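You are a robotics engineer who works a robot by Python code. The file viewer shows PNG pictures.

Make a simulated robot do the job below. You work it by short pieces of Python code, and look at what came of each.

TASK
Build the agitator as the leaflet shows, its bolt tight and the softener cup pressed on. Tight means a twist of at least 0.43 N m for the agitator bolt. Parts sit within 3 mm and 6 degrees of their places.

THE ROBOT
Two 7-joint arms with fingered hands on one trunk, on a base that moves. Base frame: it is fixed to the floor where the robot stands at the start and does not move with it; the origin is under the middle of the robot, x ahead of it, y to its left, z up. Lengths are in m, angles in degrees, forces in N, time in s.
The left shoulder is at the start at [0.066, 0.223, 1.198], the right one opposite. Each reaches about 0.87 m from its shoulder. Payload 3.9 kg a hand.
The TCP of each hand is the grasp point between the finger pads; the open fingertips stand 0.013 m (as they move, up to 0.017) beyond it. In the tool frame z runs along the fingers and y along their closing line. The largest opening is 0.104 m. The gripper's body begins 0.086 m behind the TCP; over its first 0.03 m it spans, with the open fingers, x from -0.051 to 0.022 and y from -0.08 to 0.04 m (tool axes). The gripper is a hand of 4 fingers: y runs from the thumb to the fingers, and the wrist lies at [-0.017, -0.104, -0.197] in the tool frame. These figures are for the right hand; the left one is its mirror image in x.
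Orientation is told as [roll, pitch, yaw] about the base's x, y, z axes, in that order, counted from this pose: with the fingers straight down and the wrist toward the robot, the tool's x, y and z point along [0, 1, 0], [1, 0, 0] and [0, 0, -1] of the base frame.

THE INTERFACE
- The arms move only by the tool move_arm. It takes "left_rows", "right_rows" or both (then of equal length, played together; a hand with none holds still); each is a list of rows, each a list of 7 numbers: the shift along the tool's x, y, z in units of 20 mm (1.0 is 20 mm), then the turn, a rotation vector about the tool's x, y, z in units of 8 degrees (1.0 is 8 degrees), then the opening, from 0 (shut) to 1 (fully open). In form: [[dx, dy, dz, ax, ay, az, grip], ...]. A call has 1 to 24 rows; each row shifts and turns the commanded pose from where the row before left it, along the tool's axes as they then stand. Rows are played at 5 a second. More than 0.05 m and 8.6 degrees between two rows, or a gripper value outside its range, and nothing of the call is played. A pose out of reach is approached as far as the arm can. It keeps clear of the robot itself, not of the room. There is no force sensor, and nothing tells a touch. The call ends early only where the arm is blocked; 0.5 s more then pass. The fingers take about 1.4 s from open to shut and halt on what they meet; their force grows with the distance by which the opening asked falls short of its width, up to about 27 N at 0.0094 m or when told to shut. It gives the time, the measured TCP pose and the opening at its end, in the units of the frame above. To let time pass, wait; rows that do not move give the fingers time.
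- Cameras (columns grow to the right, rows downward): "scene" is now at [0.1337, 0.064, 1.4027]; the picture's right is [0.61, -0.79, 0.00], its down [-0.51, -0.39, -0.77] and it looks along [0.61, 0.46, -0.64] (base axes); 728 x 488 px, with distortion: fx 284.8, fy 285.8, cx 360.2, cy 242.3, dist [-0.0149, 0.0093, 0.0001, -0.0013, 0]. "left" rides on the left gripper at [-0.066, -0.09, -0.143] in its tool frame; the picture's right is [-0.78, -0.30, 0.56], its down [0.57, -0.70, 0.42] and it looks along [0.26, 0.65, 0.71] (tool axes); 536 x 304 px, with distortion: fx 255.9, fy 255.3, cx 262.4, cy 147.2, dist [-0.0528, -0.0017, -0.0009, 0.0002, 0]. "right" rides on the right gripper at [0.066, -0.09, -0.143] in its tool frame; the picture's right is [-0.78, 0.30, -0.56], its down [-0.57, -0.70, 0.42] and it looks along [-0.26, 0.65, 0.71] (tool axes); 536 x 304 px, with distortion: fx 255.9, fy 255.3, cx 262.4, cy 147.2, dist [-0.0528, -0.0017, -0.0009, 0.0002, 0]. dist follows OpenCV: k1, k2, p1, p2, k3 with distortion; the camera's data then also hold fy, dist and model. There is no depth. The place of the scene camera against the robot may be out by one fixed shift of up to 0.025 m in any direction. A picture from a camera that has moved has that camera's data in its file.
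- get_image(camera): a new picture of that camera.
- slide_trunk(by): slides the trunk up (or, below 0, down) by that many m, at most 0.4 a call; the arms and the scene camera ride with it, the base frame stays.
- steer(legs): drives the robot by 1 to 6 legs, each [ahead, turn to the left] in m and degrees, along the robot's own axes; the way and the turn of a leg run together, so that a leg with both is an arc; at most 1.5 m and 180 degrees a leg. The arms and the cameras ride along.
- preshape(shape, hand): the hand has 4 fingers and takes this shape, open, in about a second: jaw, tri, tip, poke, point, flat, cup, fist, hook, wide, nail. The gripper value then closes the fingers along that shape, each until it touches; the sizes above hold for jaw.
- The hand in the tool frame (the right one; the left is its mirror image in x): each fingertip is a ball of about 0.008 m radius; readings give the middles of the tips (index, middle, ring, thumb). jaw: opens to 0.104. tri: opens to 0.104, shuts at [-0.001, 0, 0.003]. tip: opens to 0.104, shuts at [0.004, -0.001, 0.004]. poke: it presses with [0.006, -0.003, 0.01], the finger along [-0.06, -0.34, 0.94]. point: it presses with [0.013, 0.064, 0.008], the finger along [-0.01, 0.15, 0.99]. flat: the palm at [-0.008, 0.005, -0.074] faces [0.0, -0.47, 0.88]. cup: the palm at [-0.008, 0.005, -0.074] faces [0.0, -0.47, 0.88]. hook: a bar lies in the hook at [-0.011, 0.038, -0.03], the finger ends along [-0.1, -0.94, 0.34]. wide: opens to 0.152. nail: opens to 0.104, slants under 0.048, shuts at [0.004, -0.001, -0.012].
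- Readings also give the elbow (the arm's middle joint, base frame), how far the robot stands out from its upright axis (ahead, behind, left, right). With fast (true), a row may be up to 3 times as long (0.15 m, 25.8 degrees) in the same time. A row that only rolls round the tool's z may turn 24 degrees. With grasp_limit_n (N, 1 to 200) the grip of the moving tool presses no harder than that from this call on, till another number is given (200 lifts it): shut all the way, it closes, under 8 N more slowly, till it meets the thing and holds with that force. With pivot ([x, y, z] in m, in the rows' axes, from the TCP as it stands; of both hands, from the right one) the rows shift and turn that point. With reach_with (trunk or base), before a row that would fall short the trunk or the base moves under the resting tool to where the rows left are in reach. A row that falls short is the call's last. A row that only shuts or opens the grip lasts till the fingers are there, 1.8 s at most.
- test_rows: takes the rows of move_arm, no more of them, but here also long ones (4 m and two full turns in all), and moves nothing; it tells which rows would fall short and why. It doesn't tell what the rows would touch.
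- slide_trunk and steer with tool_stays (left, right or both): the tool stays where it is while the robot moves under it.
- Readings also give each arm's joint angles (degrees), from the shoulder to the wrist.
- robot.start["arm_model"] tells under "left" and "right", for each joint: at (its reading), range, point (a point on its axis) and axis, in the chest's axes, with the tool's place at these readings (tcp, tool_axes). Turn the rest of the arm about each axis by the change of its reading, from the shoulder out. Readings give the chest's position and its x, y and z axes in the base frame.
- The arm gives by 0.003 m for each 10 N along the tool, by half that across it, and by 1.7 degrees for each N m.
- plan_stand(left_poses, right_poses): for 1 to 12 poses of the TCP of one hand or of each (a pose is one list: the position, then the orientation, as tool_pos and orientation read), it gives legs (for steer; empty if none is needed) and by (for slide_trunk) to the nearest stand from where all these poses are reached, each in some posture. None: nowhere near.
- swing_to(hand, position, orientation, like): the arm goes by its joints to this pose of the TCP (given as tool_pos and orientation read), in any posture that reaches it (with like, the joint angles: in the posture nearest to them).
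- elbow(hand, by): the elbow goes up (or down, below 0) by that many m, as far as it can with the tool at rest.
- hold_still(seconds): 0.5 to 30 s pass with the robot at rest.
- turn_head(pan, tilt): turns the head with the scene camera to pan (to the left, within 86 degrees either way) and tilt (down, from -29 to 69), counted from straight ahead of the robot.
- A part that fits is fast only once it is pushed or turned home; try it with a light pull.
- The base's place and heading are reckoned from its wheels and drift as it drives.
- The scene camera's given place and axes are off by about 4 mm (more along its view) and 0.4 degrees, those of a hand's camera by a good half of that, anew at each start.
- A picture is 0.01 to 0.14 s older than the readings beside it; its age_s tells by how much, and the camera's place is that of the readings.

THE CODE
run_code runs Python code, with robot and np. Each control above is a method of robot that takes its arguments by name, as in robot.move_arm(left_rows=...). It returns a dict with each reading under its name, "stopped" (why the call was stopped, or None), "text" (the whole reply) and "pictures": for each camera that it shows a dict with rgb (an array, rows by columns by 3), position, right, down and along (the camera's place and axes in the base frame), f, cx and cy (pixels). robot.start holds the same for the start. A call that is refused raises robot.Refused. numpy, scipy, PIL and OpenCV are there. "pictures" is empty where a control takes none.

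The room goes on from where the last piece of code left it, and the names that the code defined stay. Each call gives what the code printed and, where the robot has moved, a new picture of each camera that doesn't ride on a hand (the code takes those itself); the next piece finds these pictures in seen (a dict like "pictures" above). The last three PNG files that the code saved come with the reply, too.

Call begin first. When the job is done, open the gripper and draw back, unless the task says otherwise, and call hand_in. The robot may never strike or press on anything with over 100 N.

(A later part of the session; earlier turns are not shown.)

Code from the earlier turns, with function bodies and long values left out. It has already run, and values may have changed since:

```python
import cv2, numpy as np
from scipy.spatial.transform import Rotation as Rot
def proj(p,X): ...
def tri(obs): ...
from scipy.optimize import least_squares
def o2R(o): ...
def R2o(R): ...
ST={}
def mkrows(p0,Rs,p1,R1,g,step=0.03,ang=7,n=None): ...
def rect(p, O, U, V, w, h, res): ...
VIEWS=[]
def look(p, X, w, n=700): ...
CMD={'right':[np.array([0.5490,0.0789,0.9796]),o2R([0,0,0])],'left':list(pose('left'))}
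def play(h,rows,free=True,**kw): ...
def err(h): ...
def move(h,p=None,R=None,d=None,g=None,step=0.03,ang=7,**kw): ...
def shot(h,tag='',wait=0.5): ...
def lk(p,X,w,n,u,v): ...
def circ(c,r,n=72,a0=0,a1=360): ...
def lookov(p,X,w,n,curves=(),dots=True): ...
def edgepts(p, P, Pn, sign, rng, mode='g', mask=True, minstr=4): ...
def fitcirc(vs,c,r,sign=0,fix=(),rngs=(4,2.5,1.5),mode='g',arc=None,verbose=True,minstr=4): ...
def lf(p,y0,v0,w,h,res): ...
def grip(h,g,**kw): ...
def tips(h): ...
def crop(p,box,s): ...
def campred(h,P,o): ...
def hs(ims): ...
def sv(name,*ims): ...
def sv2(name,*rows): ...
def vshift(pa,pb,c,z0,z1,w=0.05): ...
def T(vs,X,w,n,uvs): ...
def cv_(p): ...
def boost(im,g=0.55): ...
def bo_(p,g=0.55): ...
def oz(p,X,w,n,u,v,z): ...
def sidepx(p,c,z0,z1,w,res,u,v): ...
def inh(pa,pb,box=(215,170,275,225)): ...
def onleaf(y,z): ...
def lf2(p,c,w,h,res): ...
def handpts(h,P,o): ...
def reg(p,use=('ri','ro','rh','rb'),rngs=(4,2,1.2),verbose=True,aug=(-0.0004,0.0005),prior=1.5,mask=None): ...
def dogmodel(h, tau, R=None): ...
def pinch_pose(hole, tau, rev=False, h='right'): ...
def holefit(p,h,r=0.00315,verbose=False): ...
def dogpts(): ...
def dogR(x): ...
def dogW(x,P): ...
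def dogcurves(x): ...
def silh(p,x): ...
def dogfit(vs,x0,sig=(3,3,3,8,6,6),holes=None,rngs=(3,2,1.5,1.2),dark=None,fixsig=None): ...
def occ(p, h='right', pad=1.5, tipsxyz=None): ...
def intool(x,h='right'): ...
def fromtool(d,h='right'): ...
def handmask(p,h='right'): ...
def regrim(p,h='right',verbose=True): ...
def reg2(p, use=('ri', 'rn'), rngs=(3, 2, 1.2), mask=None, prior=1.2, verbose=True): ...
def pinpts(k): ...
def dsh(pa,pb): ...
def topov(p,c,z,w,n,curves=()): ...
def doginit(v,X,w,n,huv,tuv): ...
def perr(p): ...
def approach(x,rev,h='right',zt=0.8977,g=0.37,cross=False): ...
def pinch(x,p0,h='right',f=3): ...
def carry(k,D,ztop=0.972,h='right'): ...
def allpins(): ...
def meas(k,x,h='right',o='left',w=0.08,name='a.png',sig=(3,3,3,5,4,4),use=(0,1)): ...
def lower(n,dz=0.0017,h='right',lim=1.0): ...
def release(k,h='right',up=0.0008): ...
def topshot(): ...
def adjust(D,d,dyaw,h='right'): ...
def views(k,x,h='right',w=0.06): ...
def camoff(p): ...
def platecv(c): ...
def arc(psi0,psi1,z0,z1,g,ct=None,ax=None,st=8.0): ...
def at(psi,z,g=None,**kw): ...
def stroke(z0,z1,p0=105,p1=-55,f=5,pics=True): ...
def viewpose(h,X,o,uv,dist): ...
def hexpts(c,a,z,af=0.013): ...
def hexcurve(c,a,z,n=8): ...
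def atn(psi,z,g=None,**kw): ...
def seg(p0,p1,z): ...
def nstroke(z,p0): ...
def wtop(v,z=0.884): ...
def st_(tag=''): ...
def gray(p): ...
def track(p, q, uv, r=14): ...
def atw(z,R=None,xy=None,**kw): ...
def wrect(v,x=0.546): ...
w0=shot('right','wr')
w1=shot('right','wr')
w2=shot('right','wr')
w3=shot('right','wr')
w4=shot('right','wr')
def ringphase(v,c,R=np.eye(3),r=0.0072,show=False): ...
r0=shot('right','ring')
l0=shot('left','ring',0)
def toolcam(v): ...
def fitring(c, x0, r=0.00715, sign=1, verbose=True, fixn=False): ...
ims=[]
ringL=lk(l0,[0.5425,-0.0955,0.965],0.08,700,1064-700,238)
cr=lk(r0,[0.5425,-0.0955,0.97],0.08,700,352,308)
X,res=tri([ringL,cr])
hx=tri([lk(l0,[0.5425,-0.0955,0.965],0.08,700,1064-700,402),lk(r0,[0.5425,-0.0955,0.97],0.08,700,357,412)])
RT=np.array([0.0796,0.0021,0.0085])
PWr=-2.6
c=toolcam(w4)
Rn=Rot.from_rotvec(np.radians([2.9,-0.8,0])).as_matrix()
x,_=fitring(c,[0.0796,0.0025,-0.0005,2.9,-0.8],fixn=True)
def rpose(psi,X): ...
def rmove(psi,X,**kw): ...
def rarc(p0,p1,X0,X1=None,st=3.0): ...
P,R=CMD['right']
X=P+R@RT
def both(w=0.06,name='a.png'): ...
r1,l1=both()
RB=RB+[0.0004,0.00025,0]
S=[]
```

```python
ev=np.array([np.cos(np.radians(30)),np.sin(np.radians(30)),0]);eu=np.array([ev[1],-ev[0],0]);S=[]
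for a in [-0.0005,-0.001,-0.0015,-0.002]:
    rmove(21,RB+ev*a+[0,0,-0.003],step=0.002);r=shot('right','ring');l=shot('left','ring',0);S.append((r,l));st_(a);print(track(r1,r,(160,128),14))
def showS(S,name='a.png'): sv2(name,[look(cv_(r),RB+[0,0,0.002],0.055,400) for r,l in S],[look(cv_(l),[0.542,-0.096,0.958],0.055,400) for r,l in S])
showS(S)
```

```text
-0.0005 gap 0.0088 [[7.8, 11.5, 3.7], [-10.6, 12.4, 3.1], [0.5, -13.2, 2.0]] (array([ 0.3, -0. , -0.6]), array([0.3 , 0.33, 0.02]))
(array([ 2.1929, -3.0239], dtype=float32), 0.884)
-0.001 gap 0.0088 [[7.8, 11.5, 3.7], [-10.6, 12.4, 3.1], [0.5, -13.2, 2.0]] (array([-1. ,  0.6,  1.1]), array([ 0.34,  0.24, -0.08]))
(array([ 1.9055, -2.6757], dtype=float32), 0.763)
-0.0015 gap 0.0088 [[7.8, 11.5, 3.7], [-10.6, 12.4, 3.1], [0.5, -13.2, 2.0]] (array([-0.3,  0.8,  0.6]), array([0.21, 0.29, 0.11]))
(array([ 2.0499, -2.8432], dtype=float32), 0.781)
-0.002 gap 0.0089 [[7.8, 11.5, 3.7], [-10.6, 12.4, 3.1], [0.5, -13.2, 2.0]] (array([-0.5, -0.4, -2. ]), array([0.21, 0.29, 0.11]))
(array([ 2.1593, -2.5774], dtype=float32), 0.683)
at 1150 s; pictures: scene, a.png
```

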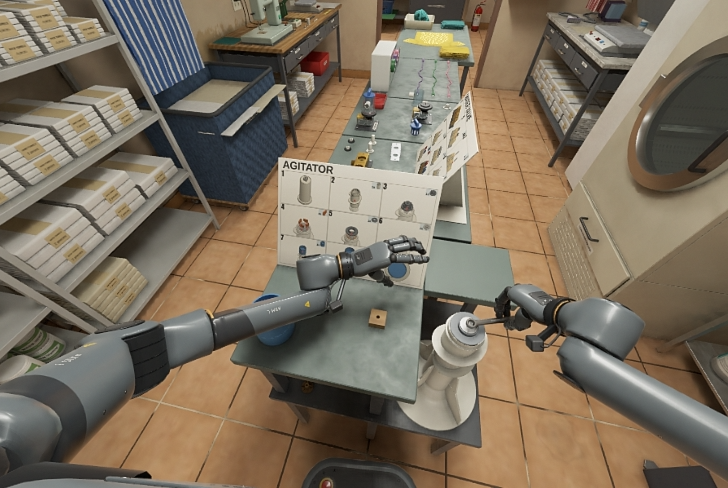

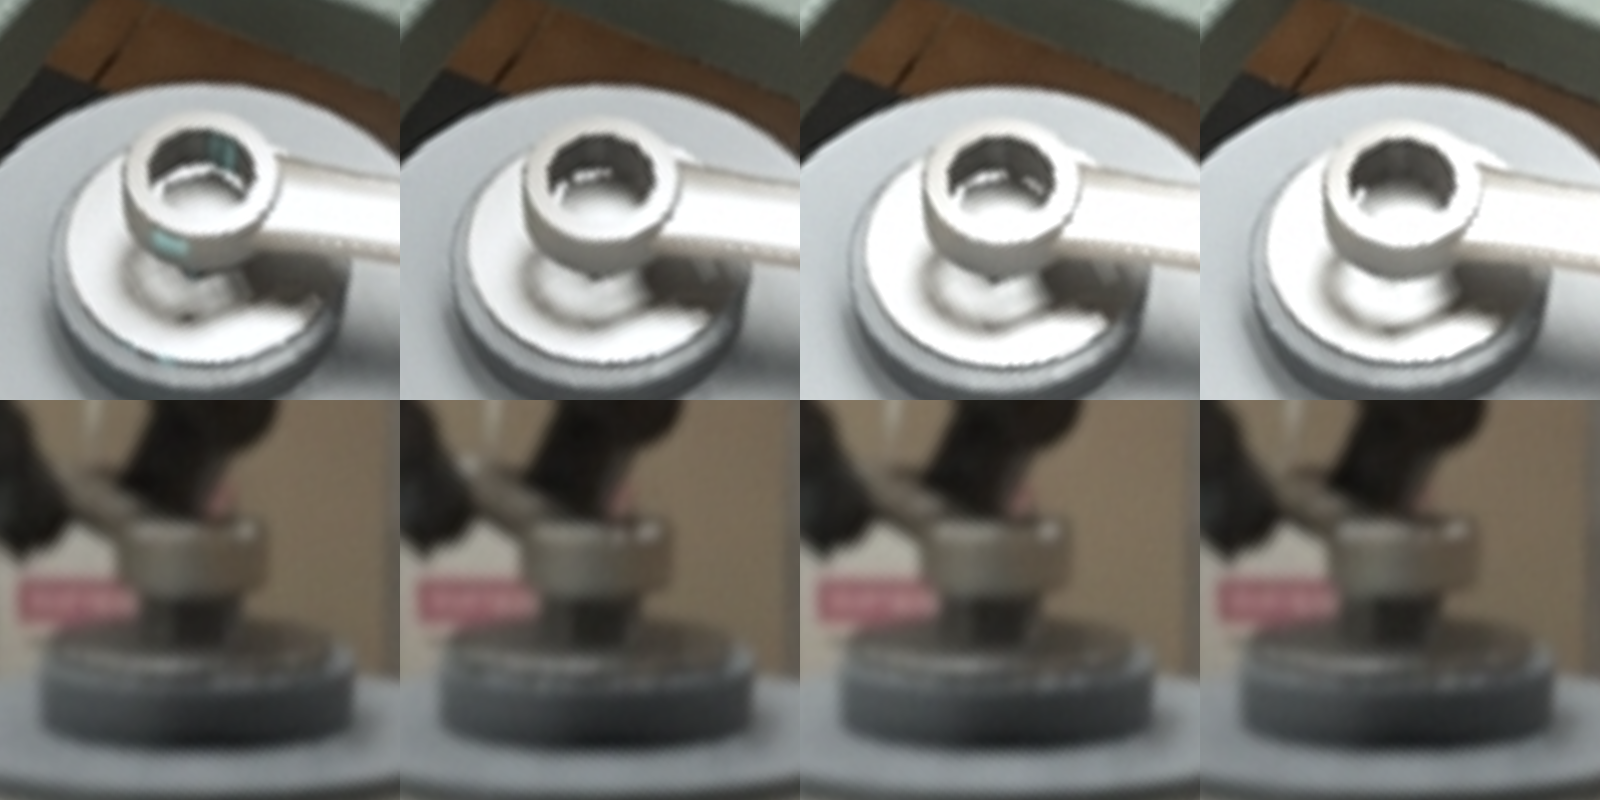

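```python
rmove(21,RB+ev*-0.0012+[0,0,0.004],step=0.003);r=shot('right','ring');l=shot('left','ring',0);st_();print(track(r1,r,(160,128),14))
for v in [r1,S[1][0],S[2][0],r]: fitring(toolcam(v),[0.0796,0.0025,-0.001,2.9,-0.8],fixn=True)
sv2('a.png',[crop(v,(130,100,190,165),8) for v in (r1,S[2][0],r)],[look(cv_(v),[0.542,-0.096,0.962],0.05,480) for v in (l1,S[2][1],l)])
```

```text
gap 0.0089 [[7.8, 11.5, 3.7], [-10.6, 12.4, 3.1], [0.5, -13.2, 2.0]] (array([-0.5, -0.4, -1.3]), array([0.34, 0.24, 0.12]))
(array([ 0.567 , -0.5099], dtype=float32), 0.894)
[79.4   1.63 -1.43] [ 2.9 -0.8] res 0.1 66
[79.51  2.88 -3.03] [ 2.9 -0.8] res 0.1 59
[79.51  2.85 -3.26] [ 2.9 -0.8] res 0.1 58
[79.4   2.51 -1.62] [ 2.9 -0.8] res 0.1 68
at 1152 s; pictures: scene, a.png
```

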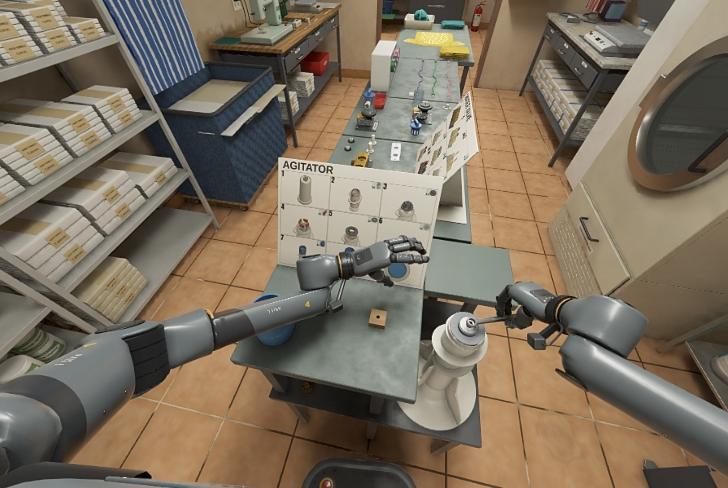

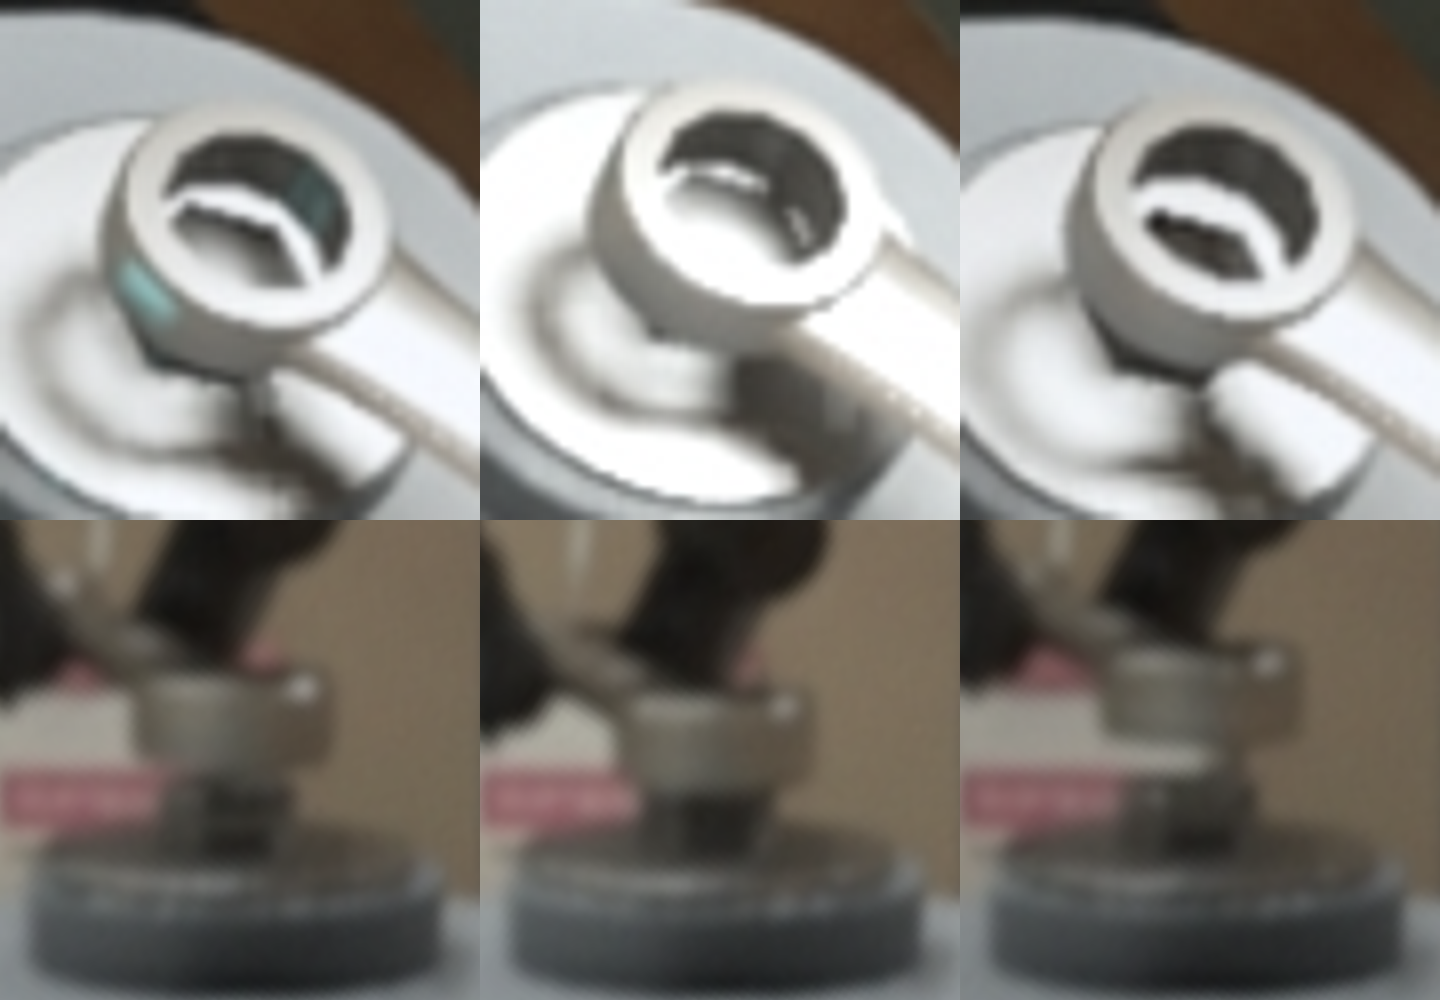

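```python
RB=RB+ev*-0.0010;S=[]
rmove(24,RB+[0,0,0.002]);rmove(24,RB+[0,0,-0.004],step=0.002);ps=24
def ringT(r): return fitring(toolcam(r),[0.0796,0.0025,-0.002,2.9,-0.8],fixn=True,verbose=False)[0][:3]*1e3
for p in [24,21,18,15]:
    if p!=ps: play('right',rarc(ps,p,RB+[0,0,-0.004],st=1.0));ps=p
    r=shot('right','ring');l=shot('left','ring',0);S.append((r,l));print(p,ringT(r).round(2),ST['right_finger_gap'],err('right'))
showS(S)
```

```text
24 [79.14  1.96 -5.52] 0.0089 (array([-1.1, -0.6, -0.6]), array([0.32, 0.25, 0.12]))
21 [79.23  2.   -4.63] 0.0089 (array([-0.4,  0.9, -1. ]), array([0.08, 0.35, 0.01]))
18 [79.3   2.66 -3.77] 0.0089 (array([-1. ,  1.4, -0.2]), array([0.19, 0.38, 0.31]))
15 [79.3  2.7 -3.7] 0.0089 (array([-0.7,  0.2, -0.1]), array([ 0.15, -0.17,  0.1 ]))
at 1158 s; pictures: scene, a.png
```

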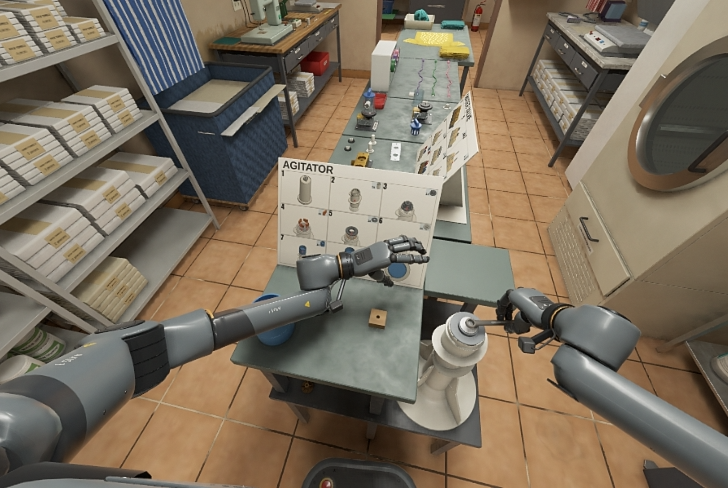

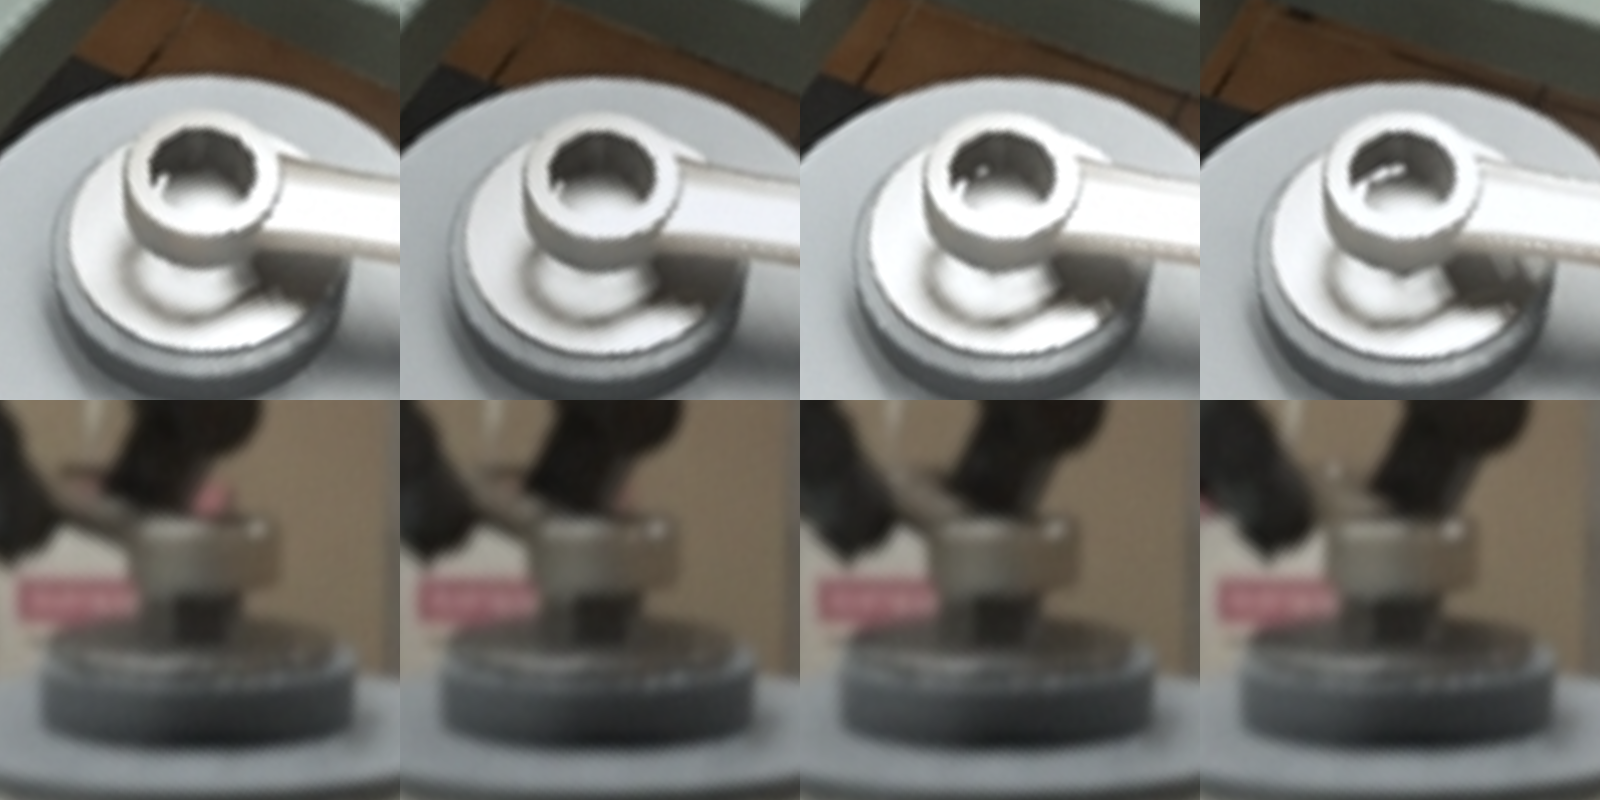

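```python
RB=RB+ev*0.0010+eu*0.0004
play('right',rarc(ps,21,RB+[0,0,0.001],st=3.0));ps=21
rmove(21,RB+[0,0,-0.0045],step=0.002);S=[]
def rpath(pts):
    P,R=CMD['right'];rows=[]
    for psi,X in pts:
        P1,R1=rpose(psi,X);rows+=mkrows(P,R,P1,R1,0.0,n=1);P,R=P1,R1
    return rows
def obs(tag=''):
    r=shot('right','ring');l=shot('left','ring',0);S.append((r,l));t=ringT(r);print(tag,t.round(2),ST['right_finger_gap'],err('right'));return t
t=obs('start')
for r0_,r1_ in [(0.15,0.5),(0.5,0.8),(0.8,0.3)]:
    if t[2]>-2.3: break
    th=np.linspace(0,4*np.pi,22);rr=np.linspace(r0_,r1_,22)*1e-3
    pts=[(21,RB+[q*np.cos(a),q*np.sin(a),-0.0045]) for q,a in zip(rr,th)]+[(21,RB+[0,0,-0.0045])]
    play('right',rpath(pts));t=obs(str(r1_))
showS(S)
```

```text
start [79.15  2.54 -5.64] 0.0089 (array([-1.9, -1.2,  0.3]), array([ 0.16, -0.15, -0.1 ]))
0.5 [78.98  2.04 -5.47] 0.0094 (array([ 0.5,  1.1, -0.8]), array([ 0.16, -0.15, -0.1 ]))
0.8 [79.11  2.02 -5.77] 0.0086 (array([ 0.1,  1.5, -0.6]), array([ 0.13, -0.06, -0.1 ]))
0.3 [79.27  3.02 -4.87] 0.0086 (array([ 0.4,  1.2, -0.9]), array([ 0.13, -0.06, -0.1 ]))
at 1177 s; pictures: scene, a.png
```

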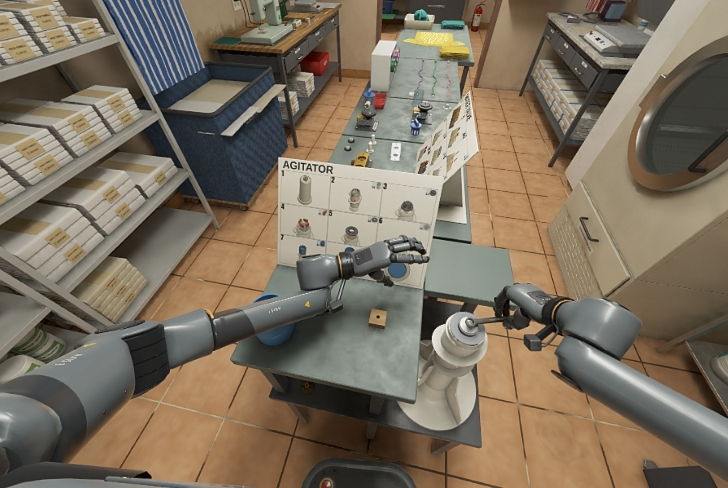

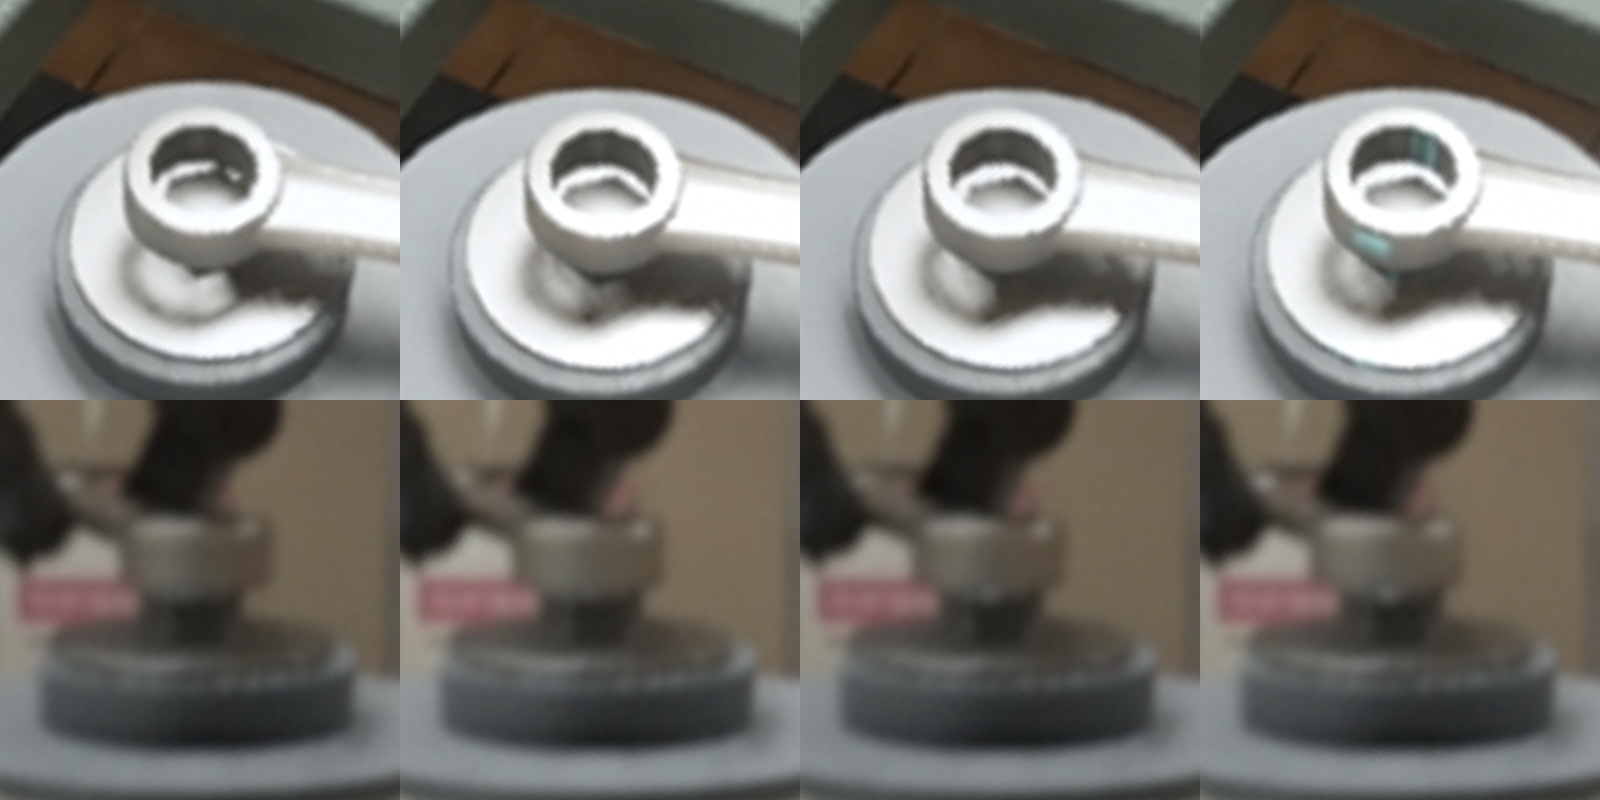

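```python
def fitring2(c,x0,ro=0.01055,ri=0.00715,verbose=True):
    x=np.array(x0,float)
    def pts(x,r,t): return x[:3]+(r*np.c_[np.cos(t),np.sin(t),0*t])@Rot.from_rotvec(np.radians([x[3],x[4],0])).as_matrix().T
    sets=[(ri,np.radians(np.arange(0,181,5)),1),(ri,np.radians(np.arange(185,360,5)),1),(ro,np.radians(np.arange(215,345,5)),-1)]
    for rng in (2.5,1.5,1.5):
        D=[(r,t,*edgepts(c,pts(x,r,t),pts(x,r+1e-3,t),sg,rng,minstr=14)) for r,t,sg in sets]
        def f(y):
            z=np.r_[y[:3]/1e3,y[3:]];return np.concatenate([((proj(c,pts(z,r,t))-e)*n).sum(1)[ok] for r,t,e,n,ok,st in D])
        s=least_squares(f,np.r_[x[:3]*1e3,x[3:]],loss='cauchy',f_scale=0.3);x=np.r_[s.x[:3]/1e3,s.x[3:]]
    if verbose: print((x[:3]*1e3).round(2),x[3:].round(1),'res',np.median(abs(s.fun)).round(2),[int(d[4].sum()) for d in D])
    return x
for v in [w3,w4,r1]+[s_[0] for s_ in S]:
    c=toolcam(v);x=fitring(c,[0.0796,0.0025,-0.002,2.9,-0.8],fixn=True,verbose=False)[0];fitring2(c,x)
sv2('a.png',[crop(v,(130,95,195,160),7) for v in (r1,S[0][0],S[3][0])],[look(cv_(v),[0.542,-0.096,0.960],0.04,455) for v in (l1,S[0][1],S[3][1])])
```

```text
[79.59  2.61 -0.54] [ 4.7 -0.9] res 0.12 [37, 35, 19]
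[79.68  3.92  1.28] [4.8 0.6] res 0.1 [37, 22, 26]
[79.49  2.63 -0.03] [2.9 0.7] res 0.1 [37, 28, 26]
[79.15  3.13 -4.84] [2.9 3.5] res 0.11 [37, 24, 26]
[79.01  2.79 -4.42] [2.8 2.7] res 0.1 [37, 26, 26]
[79.11  2.73 -4.73] [2.4 2.7] res 0.11 [37, 28, 26]
[79.23  3.59 -4.02] [2.  3.9] res 0.11 [37, 29, 26]
at 1177 s; pictures: a.png
```

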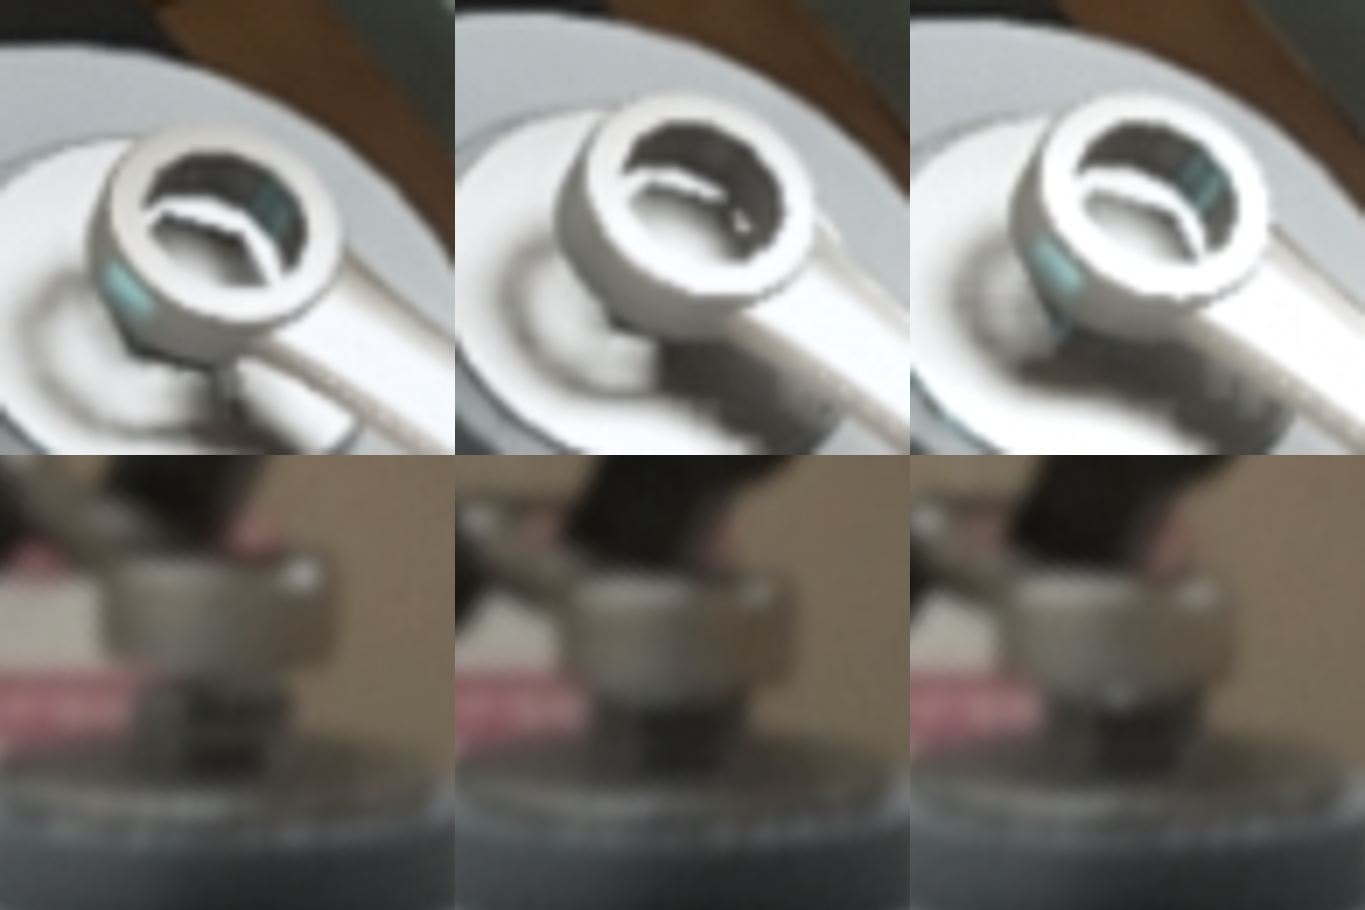

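```python
ZF=0.9520
def offs(r,H=0.0155):
    c=cv_(r);f=fitcirc([c],[*RB[:2],ZF],0.0203,sign=-1,fix='zr',arc=(60,285),verbose=False,rngs=(4,2,1.5))
    t=ringT(r)/1e3;P,R=r['cmd'];X=P+R@t;C=c['position'];Xh=C+(X-C)*(ZF+H-C[2])/(X[2]-C[2])
    return (Xh-f[:3])[:2]*1e3,f[:2],(X[2]-ZF)*1e3
RV=[v for v in VIEWS if v['tag']=='ring' and v['hand']=='right']
LV=[v for v in VIEWS if v['tag']=='ring' and v['hand']=='left']
for v,l in zip(RV[1:],LV[1:]):
    o,f,h=offs(v);print('a,b',round(o@ev[:2],2),round(o@eu[:2],2),'pred left',round(-0.99*o[0]-0.1*o[1],2),'flange',f.round(4),'h',round(h,1),'psi',R2o(v['cmd'][1])[2].round(0))
```

```text
a,b 1.04 -0.72 pred left -0.65 flange [ 0.5432 -0.0962] h 19.2 psi 21.0
a,b -0.37 -0.64 pred left 0.6 flange [ 0.5433 -0.096 ] h 18.8 psi 21.0
a,b -0.8 -0.24 pred left 0.83 flange [ 0.5423 -0.0962] h 16.7 psi 21.0
a,b 0.11 -0.29 pred left 0.02 flange [ 0.543  -0.0958] h 16.9 psi 21.0
a,b 0.15 0.02 pred left -0.15 flange [ 0.5427 -0.0957] h 16.2 psi 21.0
a,b 0.23 -1.06 pred left 0.22 flange [ 0.5433 -0.0967] h 16.6 psi 21.0
a,b -0.59 -1.3 pred left 1.07 flange [ 0.5434 -0.0968] h 15.9 psi 21.0
a,b -0.47 -1.06 pred left 0.86 flange [ 0.5428 -0.0969] h 16.0 psi 21.0
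a,b -1.42 -1.04 pred left 1.71 flange [ 0.5433 -0.0967] h 16.0 psi 21.0
a,b 2.41 -0.97 pred left -1.79 flange [ 0.5438 -0.0964] h 21.5 psi 21.0
a,b -1.41 -1.13 pred left 1.74 flange [ 0.5441 -0.0964] h 17.3 psi 24.0
a,b -1.46 -0.82 pred left 1.67 flange [ 0.5434 -0.0964] h 16.4 psi 21.0
a,b -1.32 -1.38 pred left 1.76 flange [ 0.5437 -0.0969] h 15.6 psi 18.0
a,b -0.7 -1.66 pred left 1.31 flange [ 0.5432 -0.0975] h 15.5 psi 15.0
a,b 0.05 -1.28 pred left 0.48 flange [ 0.5443 -0.0971] h 16.9 psi 21.0
a,b 0.89 -0.81 pred left -0.48 flange [ 0.5428 -0.0975] h 16.7 psi 21.0
a,b 1.05 -1.38 pred left -0.39 flange [ 0.5431 -0.0979] h 17.0 psi 21.0
a,b 1.44 -1.05 pred left -0.88 flange [ 0.5429 -0.0976] h 16.2 psi 21.0
at 1177 s; pictures: none, as the robot has not moved
```

```python
ims=[]
for v in (RV[4],RV[-1]):
    o,f,h=offs(v);c=cv_(v)
    ims.append(lookov(c,[*f,0.958],0.05,800,[circ([*f,ZF],0.0203),circ([*(f+o/1e3),ZF+0.0155],0.00715,24),hexcurve(f,49.1,ZF+0.0065,5),hexcurve(f,49.1,ZF,5)]))
sv('a.png',*ims)
```

```text
at 1177 s; pictures: a.png
```

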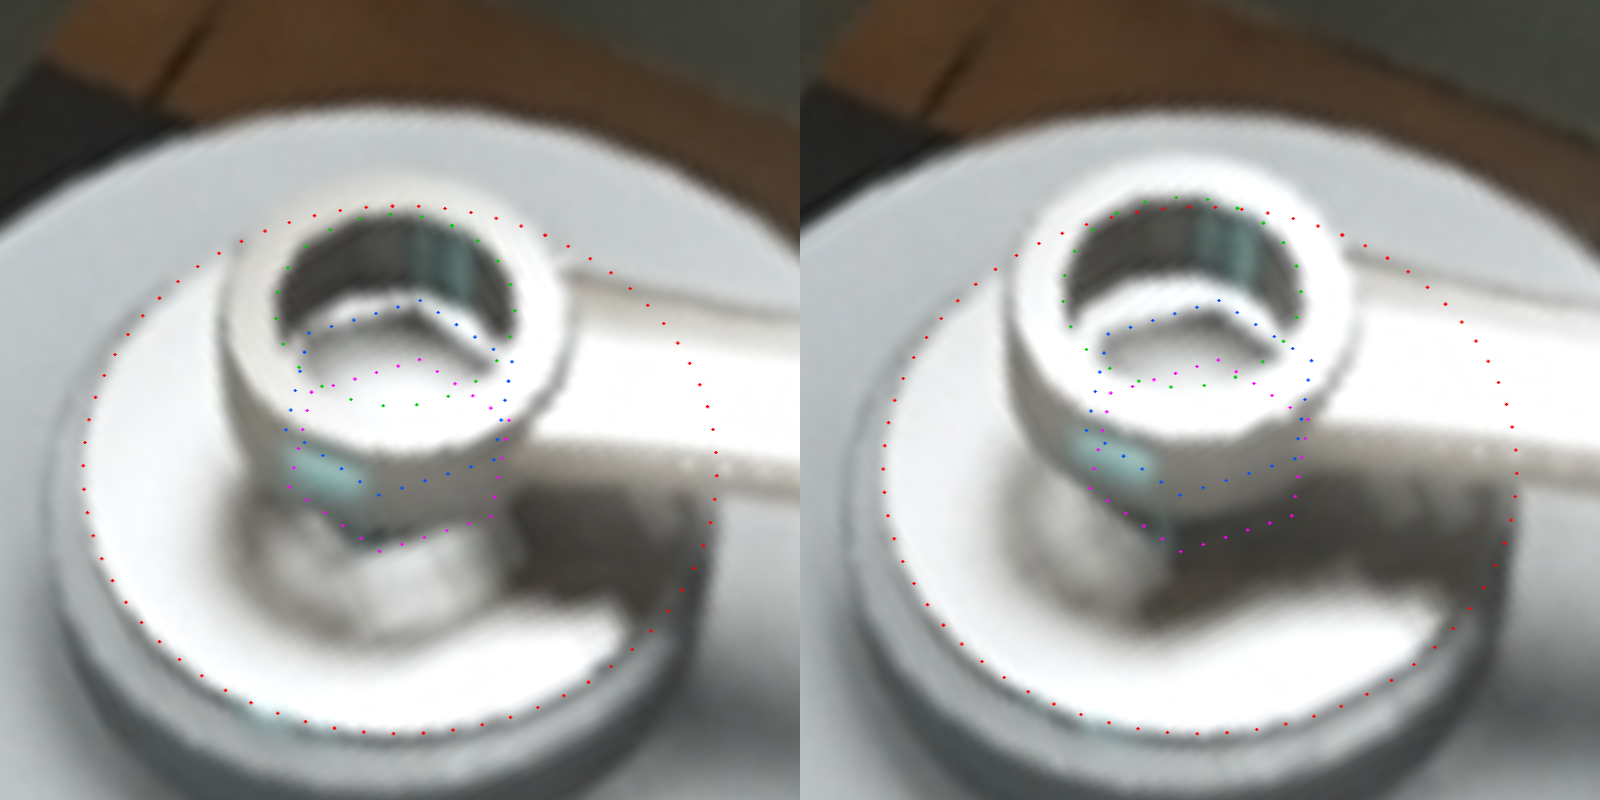

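```python
LEV=0.0
def rpose(psi,X): 
    R=o2R([0,PWr,psi])@Rot.from_euler('y',-LEV,degrees=True).as_matrix();return np.array(X)-R@RT,R
def evu(psi):
    a=np.radians(psi+9);return np.array([np.cos(a),np.sin(a),0]),np.array([np.sin(a),-np.cos(a),0])
def meas(psi,tag=''):
    r=shot('right','ring');l=shot('left','ring',0);S.append((r,l));o,f,h=offs(r);e,u=evu(psi);a=o@e[:2]-0.15;b=o@u[:2]+0.35;t=ringT(r)
    print(tag,'psi',psi,'a,b',round(a,2),round(b,2),'h',round(h,1),'ringT',t.round(1),'gap',ST['right_finger_gap'],err('right')[1]);return a,b,h,t
DZ=-0.0045;S=[]
LEV=3.0;rmove(21,RB+[0,0,DZ],ang=1)
for k in range(4):
    a,b,h,t=meas(21)
    if h<14: break
    e,u=evu(21);RB=RB-(a*e+b*u)*0.8e-3;rmove(21,RB+[0,0,DZ])
showS(S[-4:])
```

```text
psi 21 a,b 0.84 -1.59 h 17.9 ringT [79.1  1.5 -6.6] gap 0.009 [0.19 0.07 0.01]
 psi 21 a,b 1.75 -0.33 h 17.2 ringT [79.2  3.8 -5.8] gap 0.0097 [0.19 0.07 0.01]
 psi 21 a,b 0.59 0.69 h 17.3 ringT [79.2  4.  -5.9] gap 0.0097 [0.19 0.07 0.01]
 psi 21 a,b 2.46 -0.43 h -13.0 ringT [83.1 27.6 25.3] gap 0.0097 [0.19 0.07 0.01]
at 1181 s; pictures: scene, a.png
```

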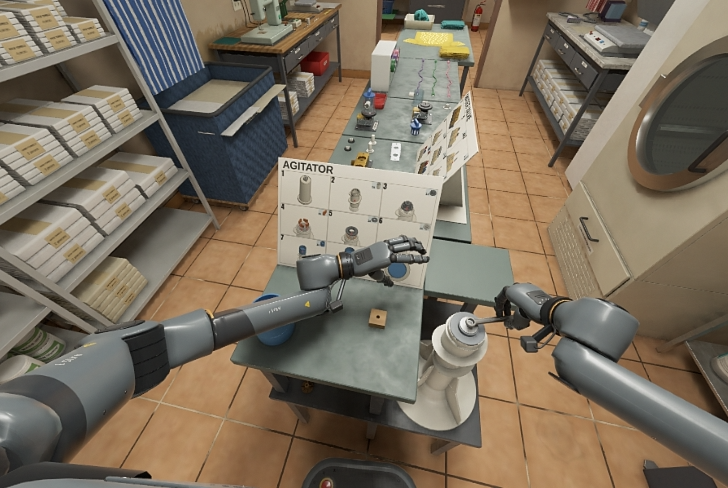

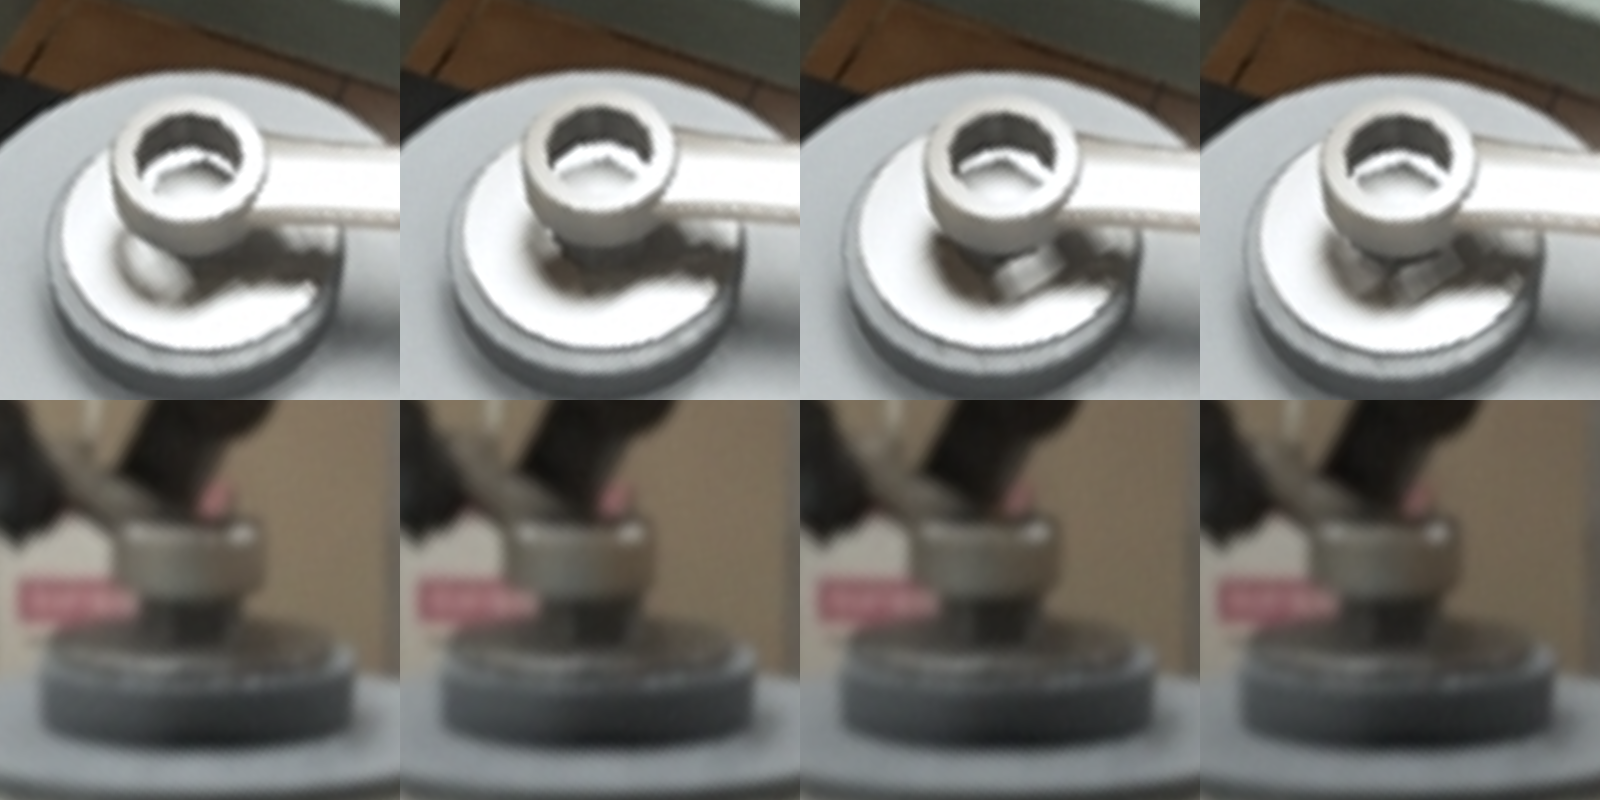

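```python
LASTT=np.array([79.2,3.8,-5.8])
def ringT(r):
    global LASTT
    best=None;c=toolcam(r)
    for t0 in [LASTT,np.array([79.3,2.5,-1.5]),np.array([79.2,3,-4]),np.array([79.2,4,-6.5])]:
        x,P=fitring(c,[*(t0/1e3),2.9,1.5],fixn=True,verbose=False)
        e,n,ok,st=edgepts(c,P[:37],x[:3]+(P[:37]-x[:3])*1.1,1,1.0,minstr=8)
        sc=np.sum(st*ok*(np.abs(((proj(c,P[:37])-e)*n).sum(1))<0.5))*(abs(x[0]-0.0793)<0.002)
        if best is None or sc>best[0]: best=(sc,x[:3]*1e3)
    LASTT=best[1];return best[1]
o,f,h=offs(S[-1][0]);e,u=evu(21);a=o@e[:2]-0.15;b=o@u[:2]+0.35;print(a,b,h,LASTT);RB=RB-(a*e+b*u)*0.8e-3
S=[]
LEV=9.0;rmove(21,RB-u*0.0015+[0,0,DZ+0.001],ang=1.5);meas(21,'tilt')
rmove(21,RB+u*0.0012+[0,0,DZ+0.001],step=0.0004);meas(21,'pulled')
LEV=6.0;rmove(21,RB+u*0.0008+[0,0,DZ],ang=0.6);meas(21,'half')
LEV=2.5;rmove(21,RB+u*0.0002+[0,0,DZ],ang=0.6);meas(21,'level')
showS(S)
```

```text
0.925424623964363 0.04350727749901451 17.37064618660511 [79.098   4.0997 -5.9931]
tilt psi 21 a,b -0.49 -2.68 h 17.3 ringT [79.1  3.5 -5. ] gap 0.0096 [ 0.22 -0.02  0.31]
pulled psi 21 a,b 3.41 2.26 h 18.5 ringT [79.   3.4 -6.3] gap 0.0096 [0.15 0.17 0.11]
half psi 21 a,b -0.4 0.2 h 17.8 ringT [79.   3.4 -6.4] gap 0.0096 [0.02 0.22 0.  ]
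level psi 21 a,b -0.33 1.41 h 16.7 ringT [79.1  3.9 -5.3] gap 0.0096 [0.19 0.07 0.01]
at 1189 s; pictures: scene, a.png
```

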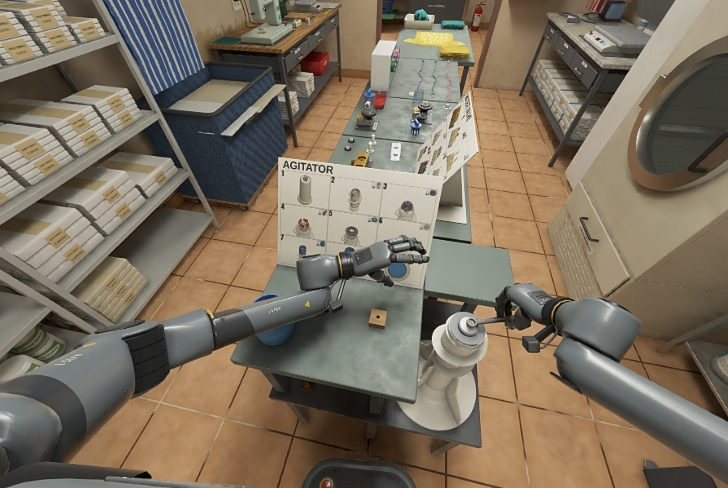

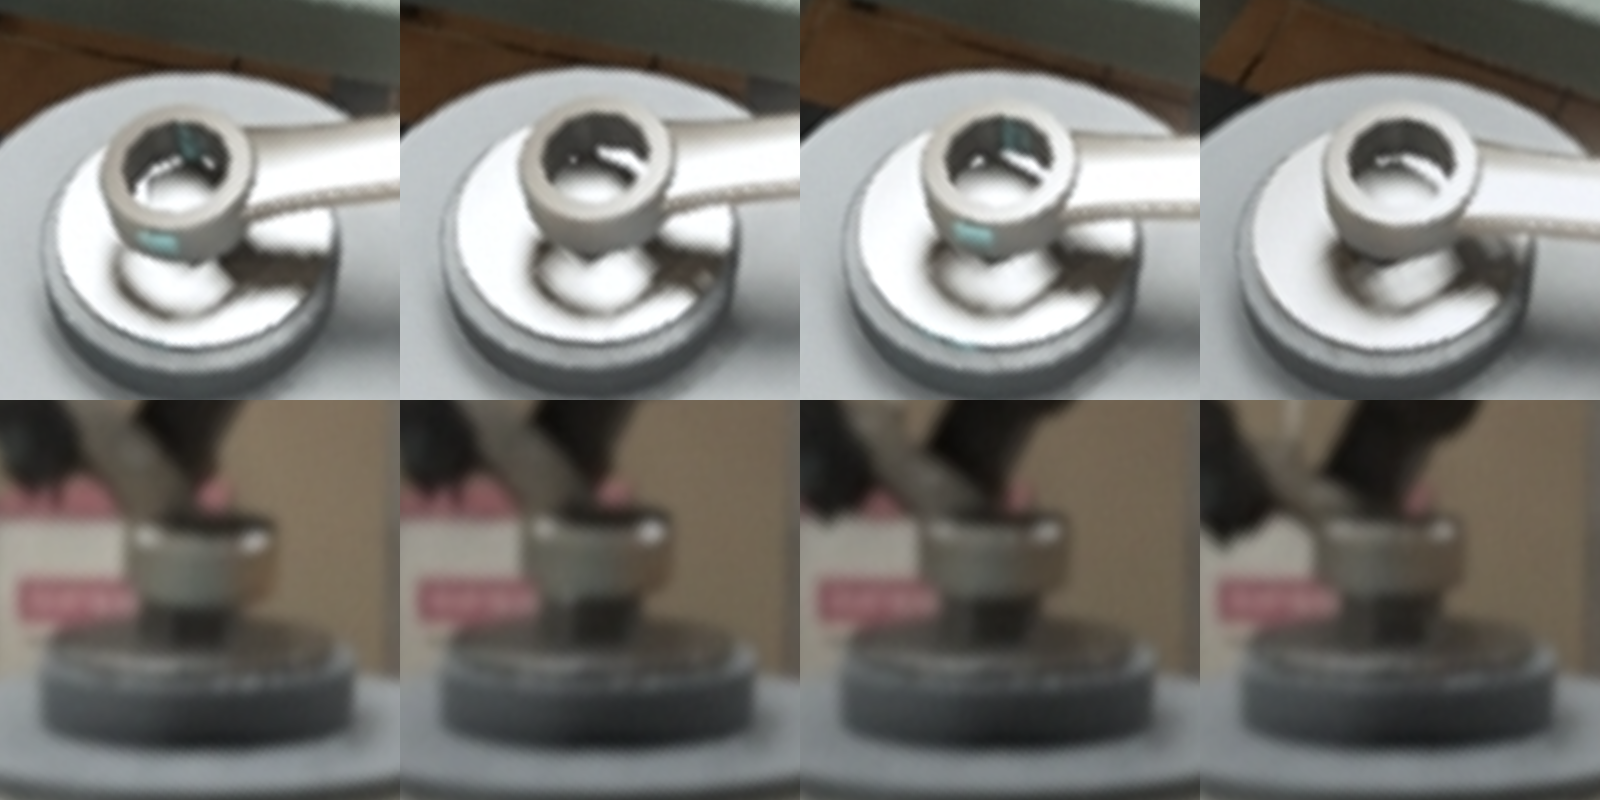

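```python
e,u=evu(21);RB=RB-u*0.0009+e*0.0003;S=[]
play('right',rarc(21,-9,RB+[0,0,DZ],st=1.5));ps=-9
for k in range(5):
    a,b,h,t=meas(ps)
    if h<14.5 or max(abs(a),abs(b))>3: break
    e,u=evu(ps);RB=RB-(a*e+b*u)*0.7e-3;rmove(ps,RB+[0,0,DZ])
showS(S[-4:])
```

```text
psi -9 a,b -0.34 0.75 h 15.3 ringT [79.2  5.3 -3.9] gap 0.0096 [0.11 0.08 0.3 ]
 psi -9 a,b -0.5 -0.06 h 15.4 ringT [79.2  5.2 -4. ] gap 0.0096 [0.13 0.18 0.3 ]
 psi -9 a,b -1.65 -0.45 h 13.2 ringT [79.5  5.1 -1.8] gap 0.0098 [0.11 0.08 0.3 ]
at 1195 s; pictures: scene, a.png
```

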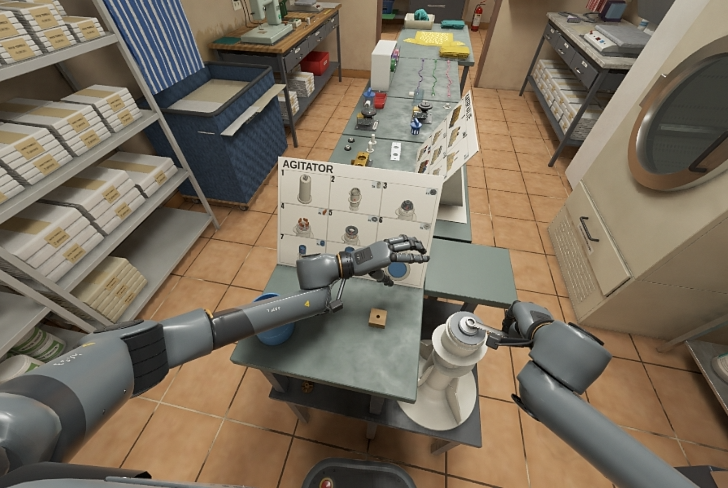

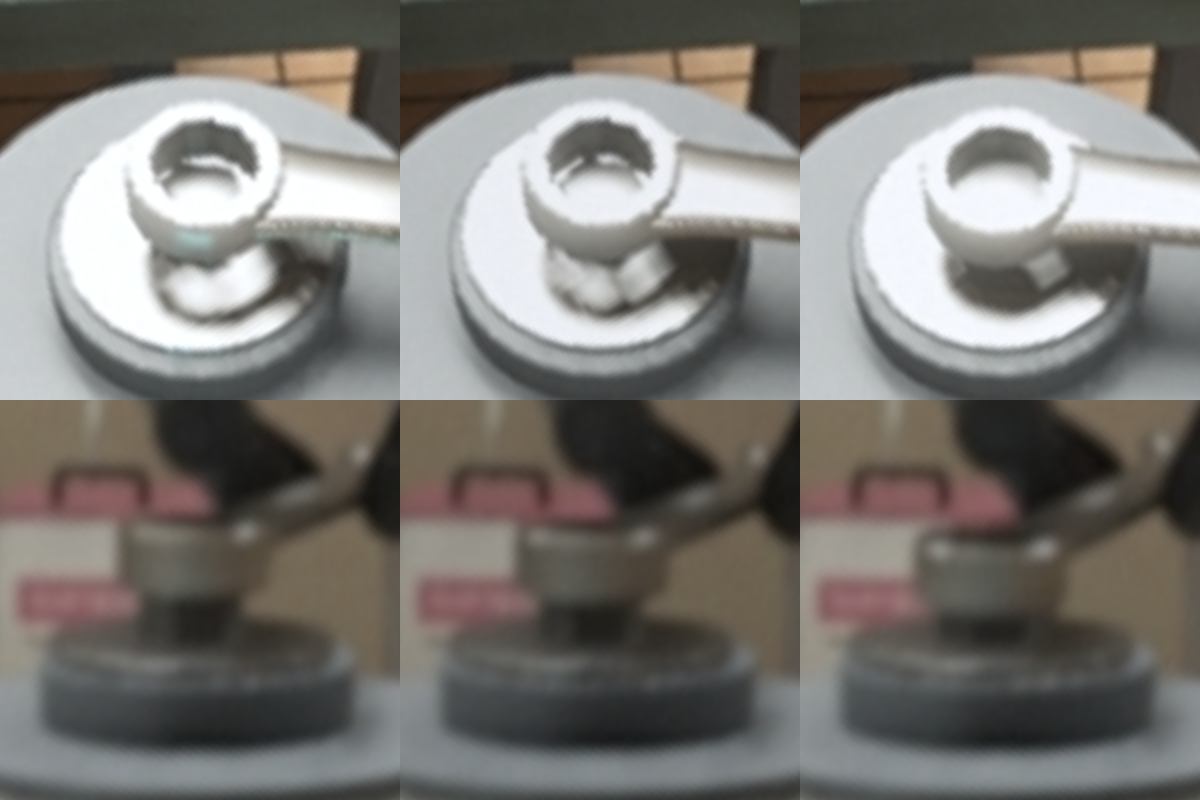

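```python
S=[]
for lev,dz in [(1.5,-0.006),(1.0,-0.0075),(0.8,-0.009)]:
    LEV=lev;DZ=dz;rmove(ps,RB+[0,0,DZ],ang=0.6,step=0.001);meas(ps)
showS(S)
```

```text
psi -9 a,b -2.43 0.05 h 13.5 ringT [79.3  4.7 -3.6] gap 0.0098 [-0.3   0.05  0.29]
 psi -9 a,b -2.68 0.22 h 11.3 ringT [79.4  5.7 -2.9] gap 0.0096 [-0.27  0.24  0.19]
 psi -9 a,b -2.83 0.29 h 12.3 ringT [79.1  4.6 -5.4] gap 0.0087 [0.06 0.4  0.4 ]
at 1199 s; pictures: scene, a.png
```

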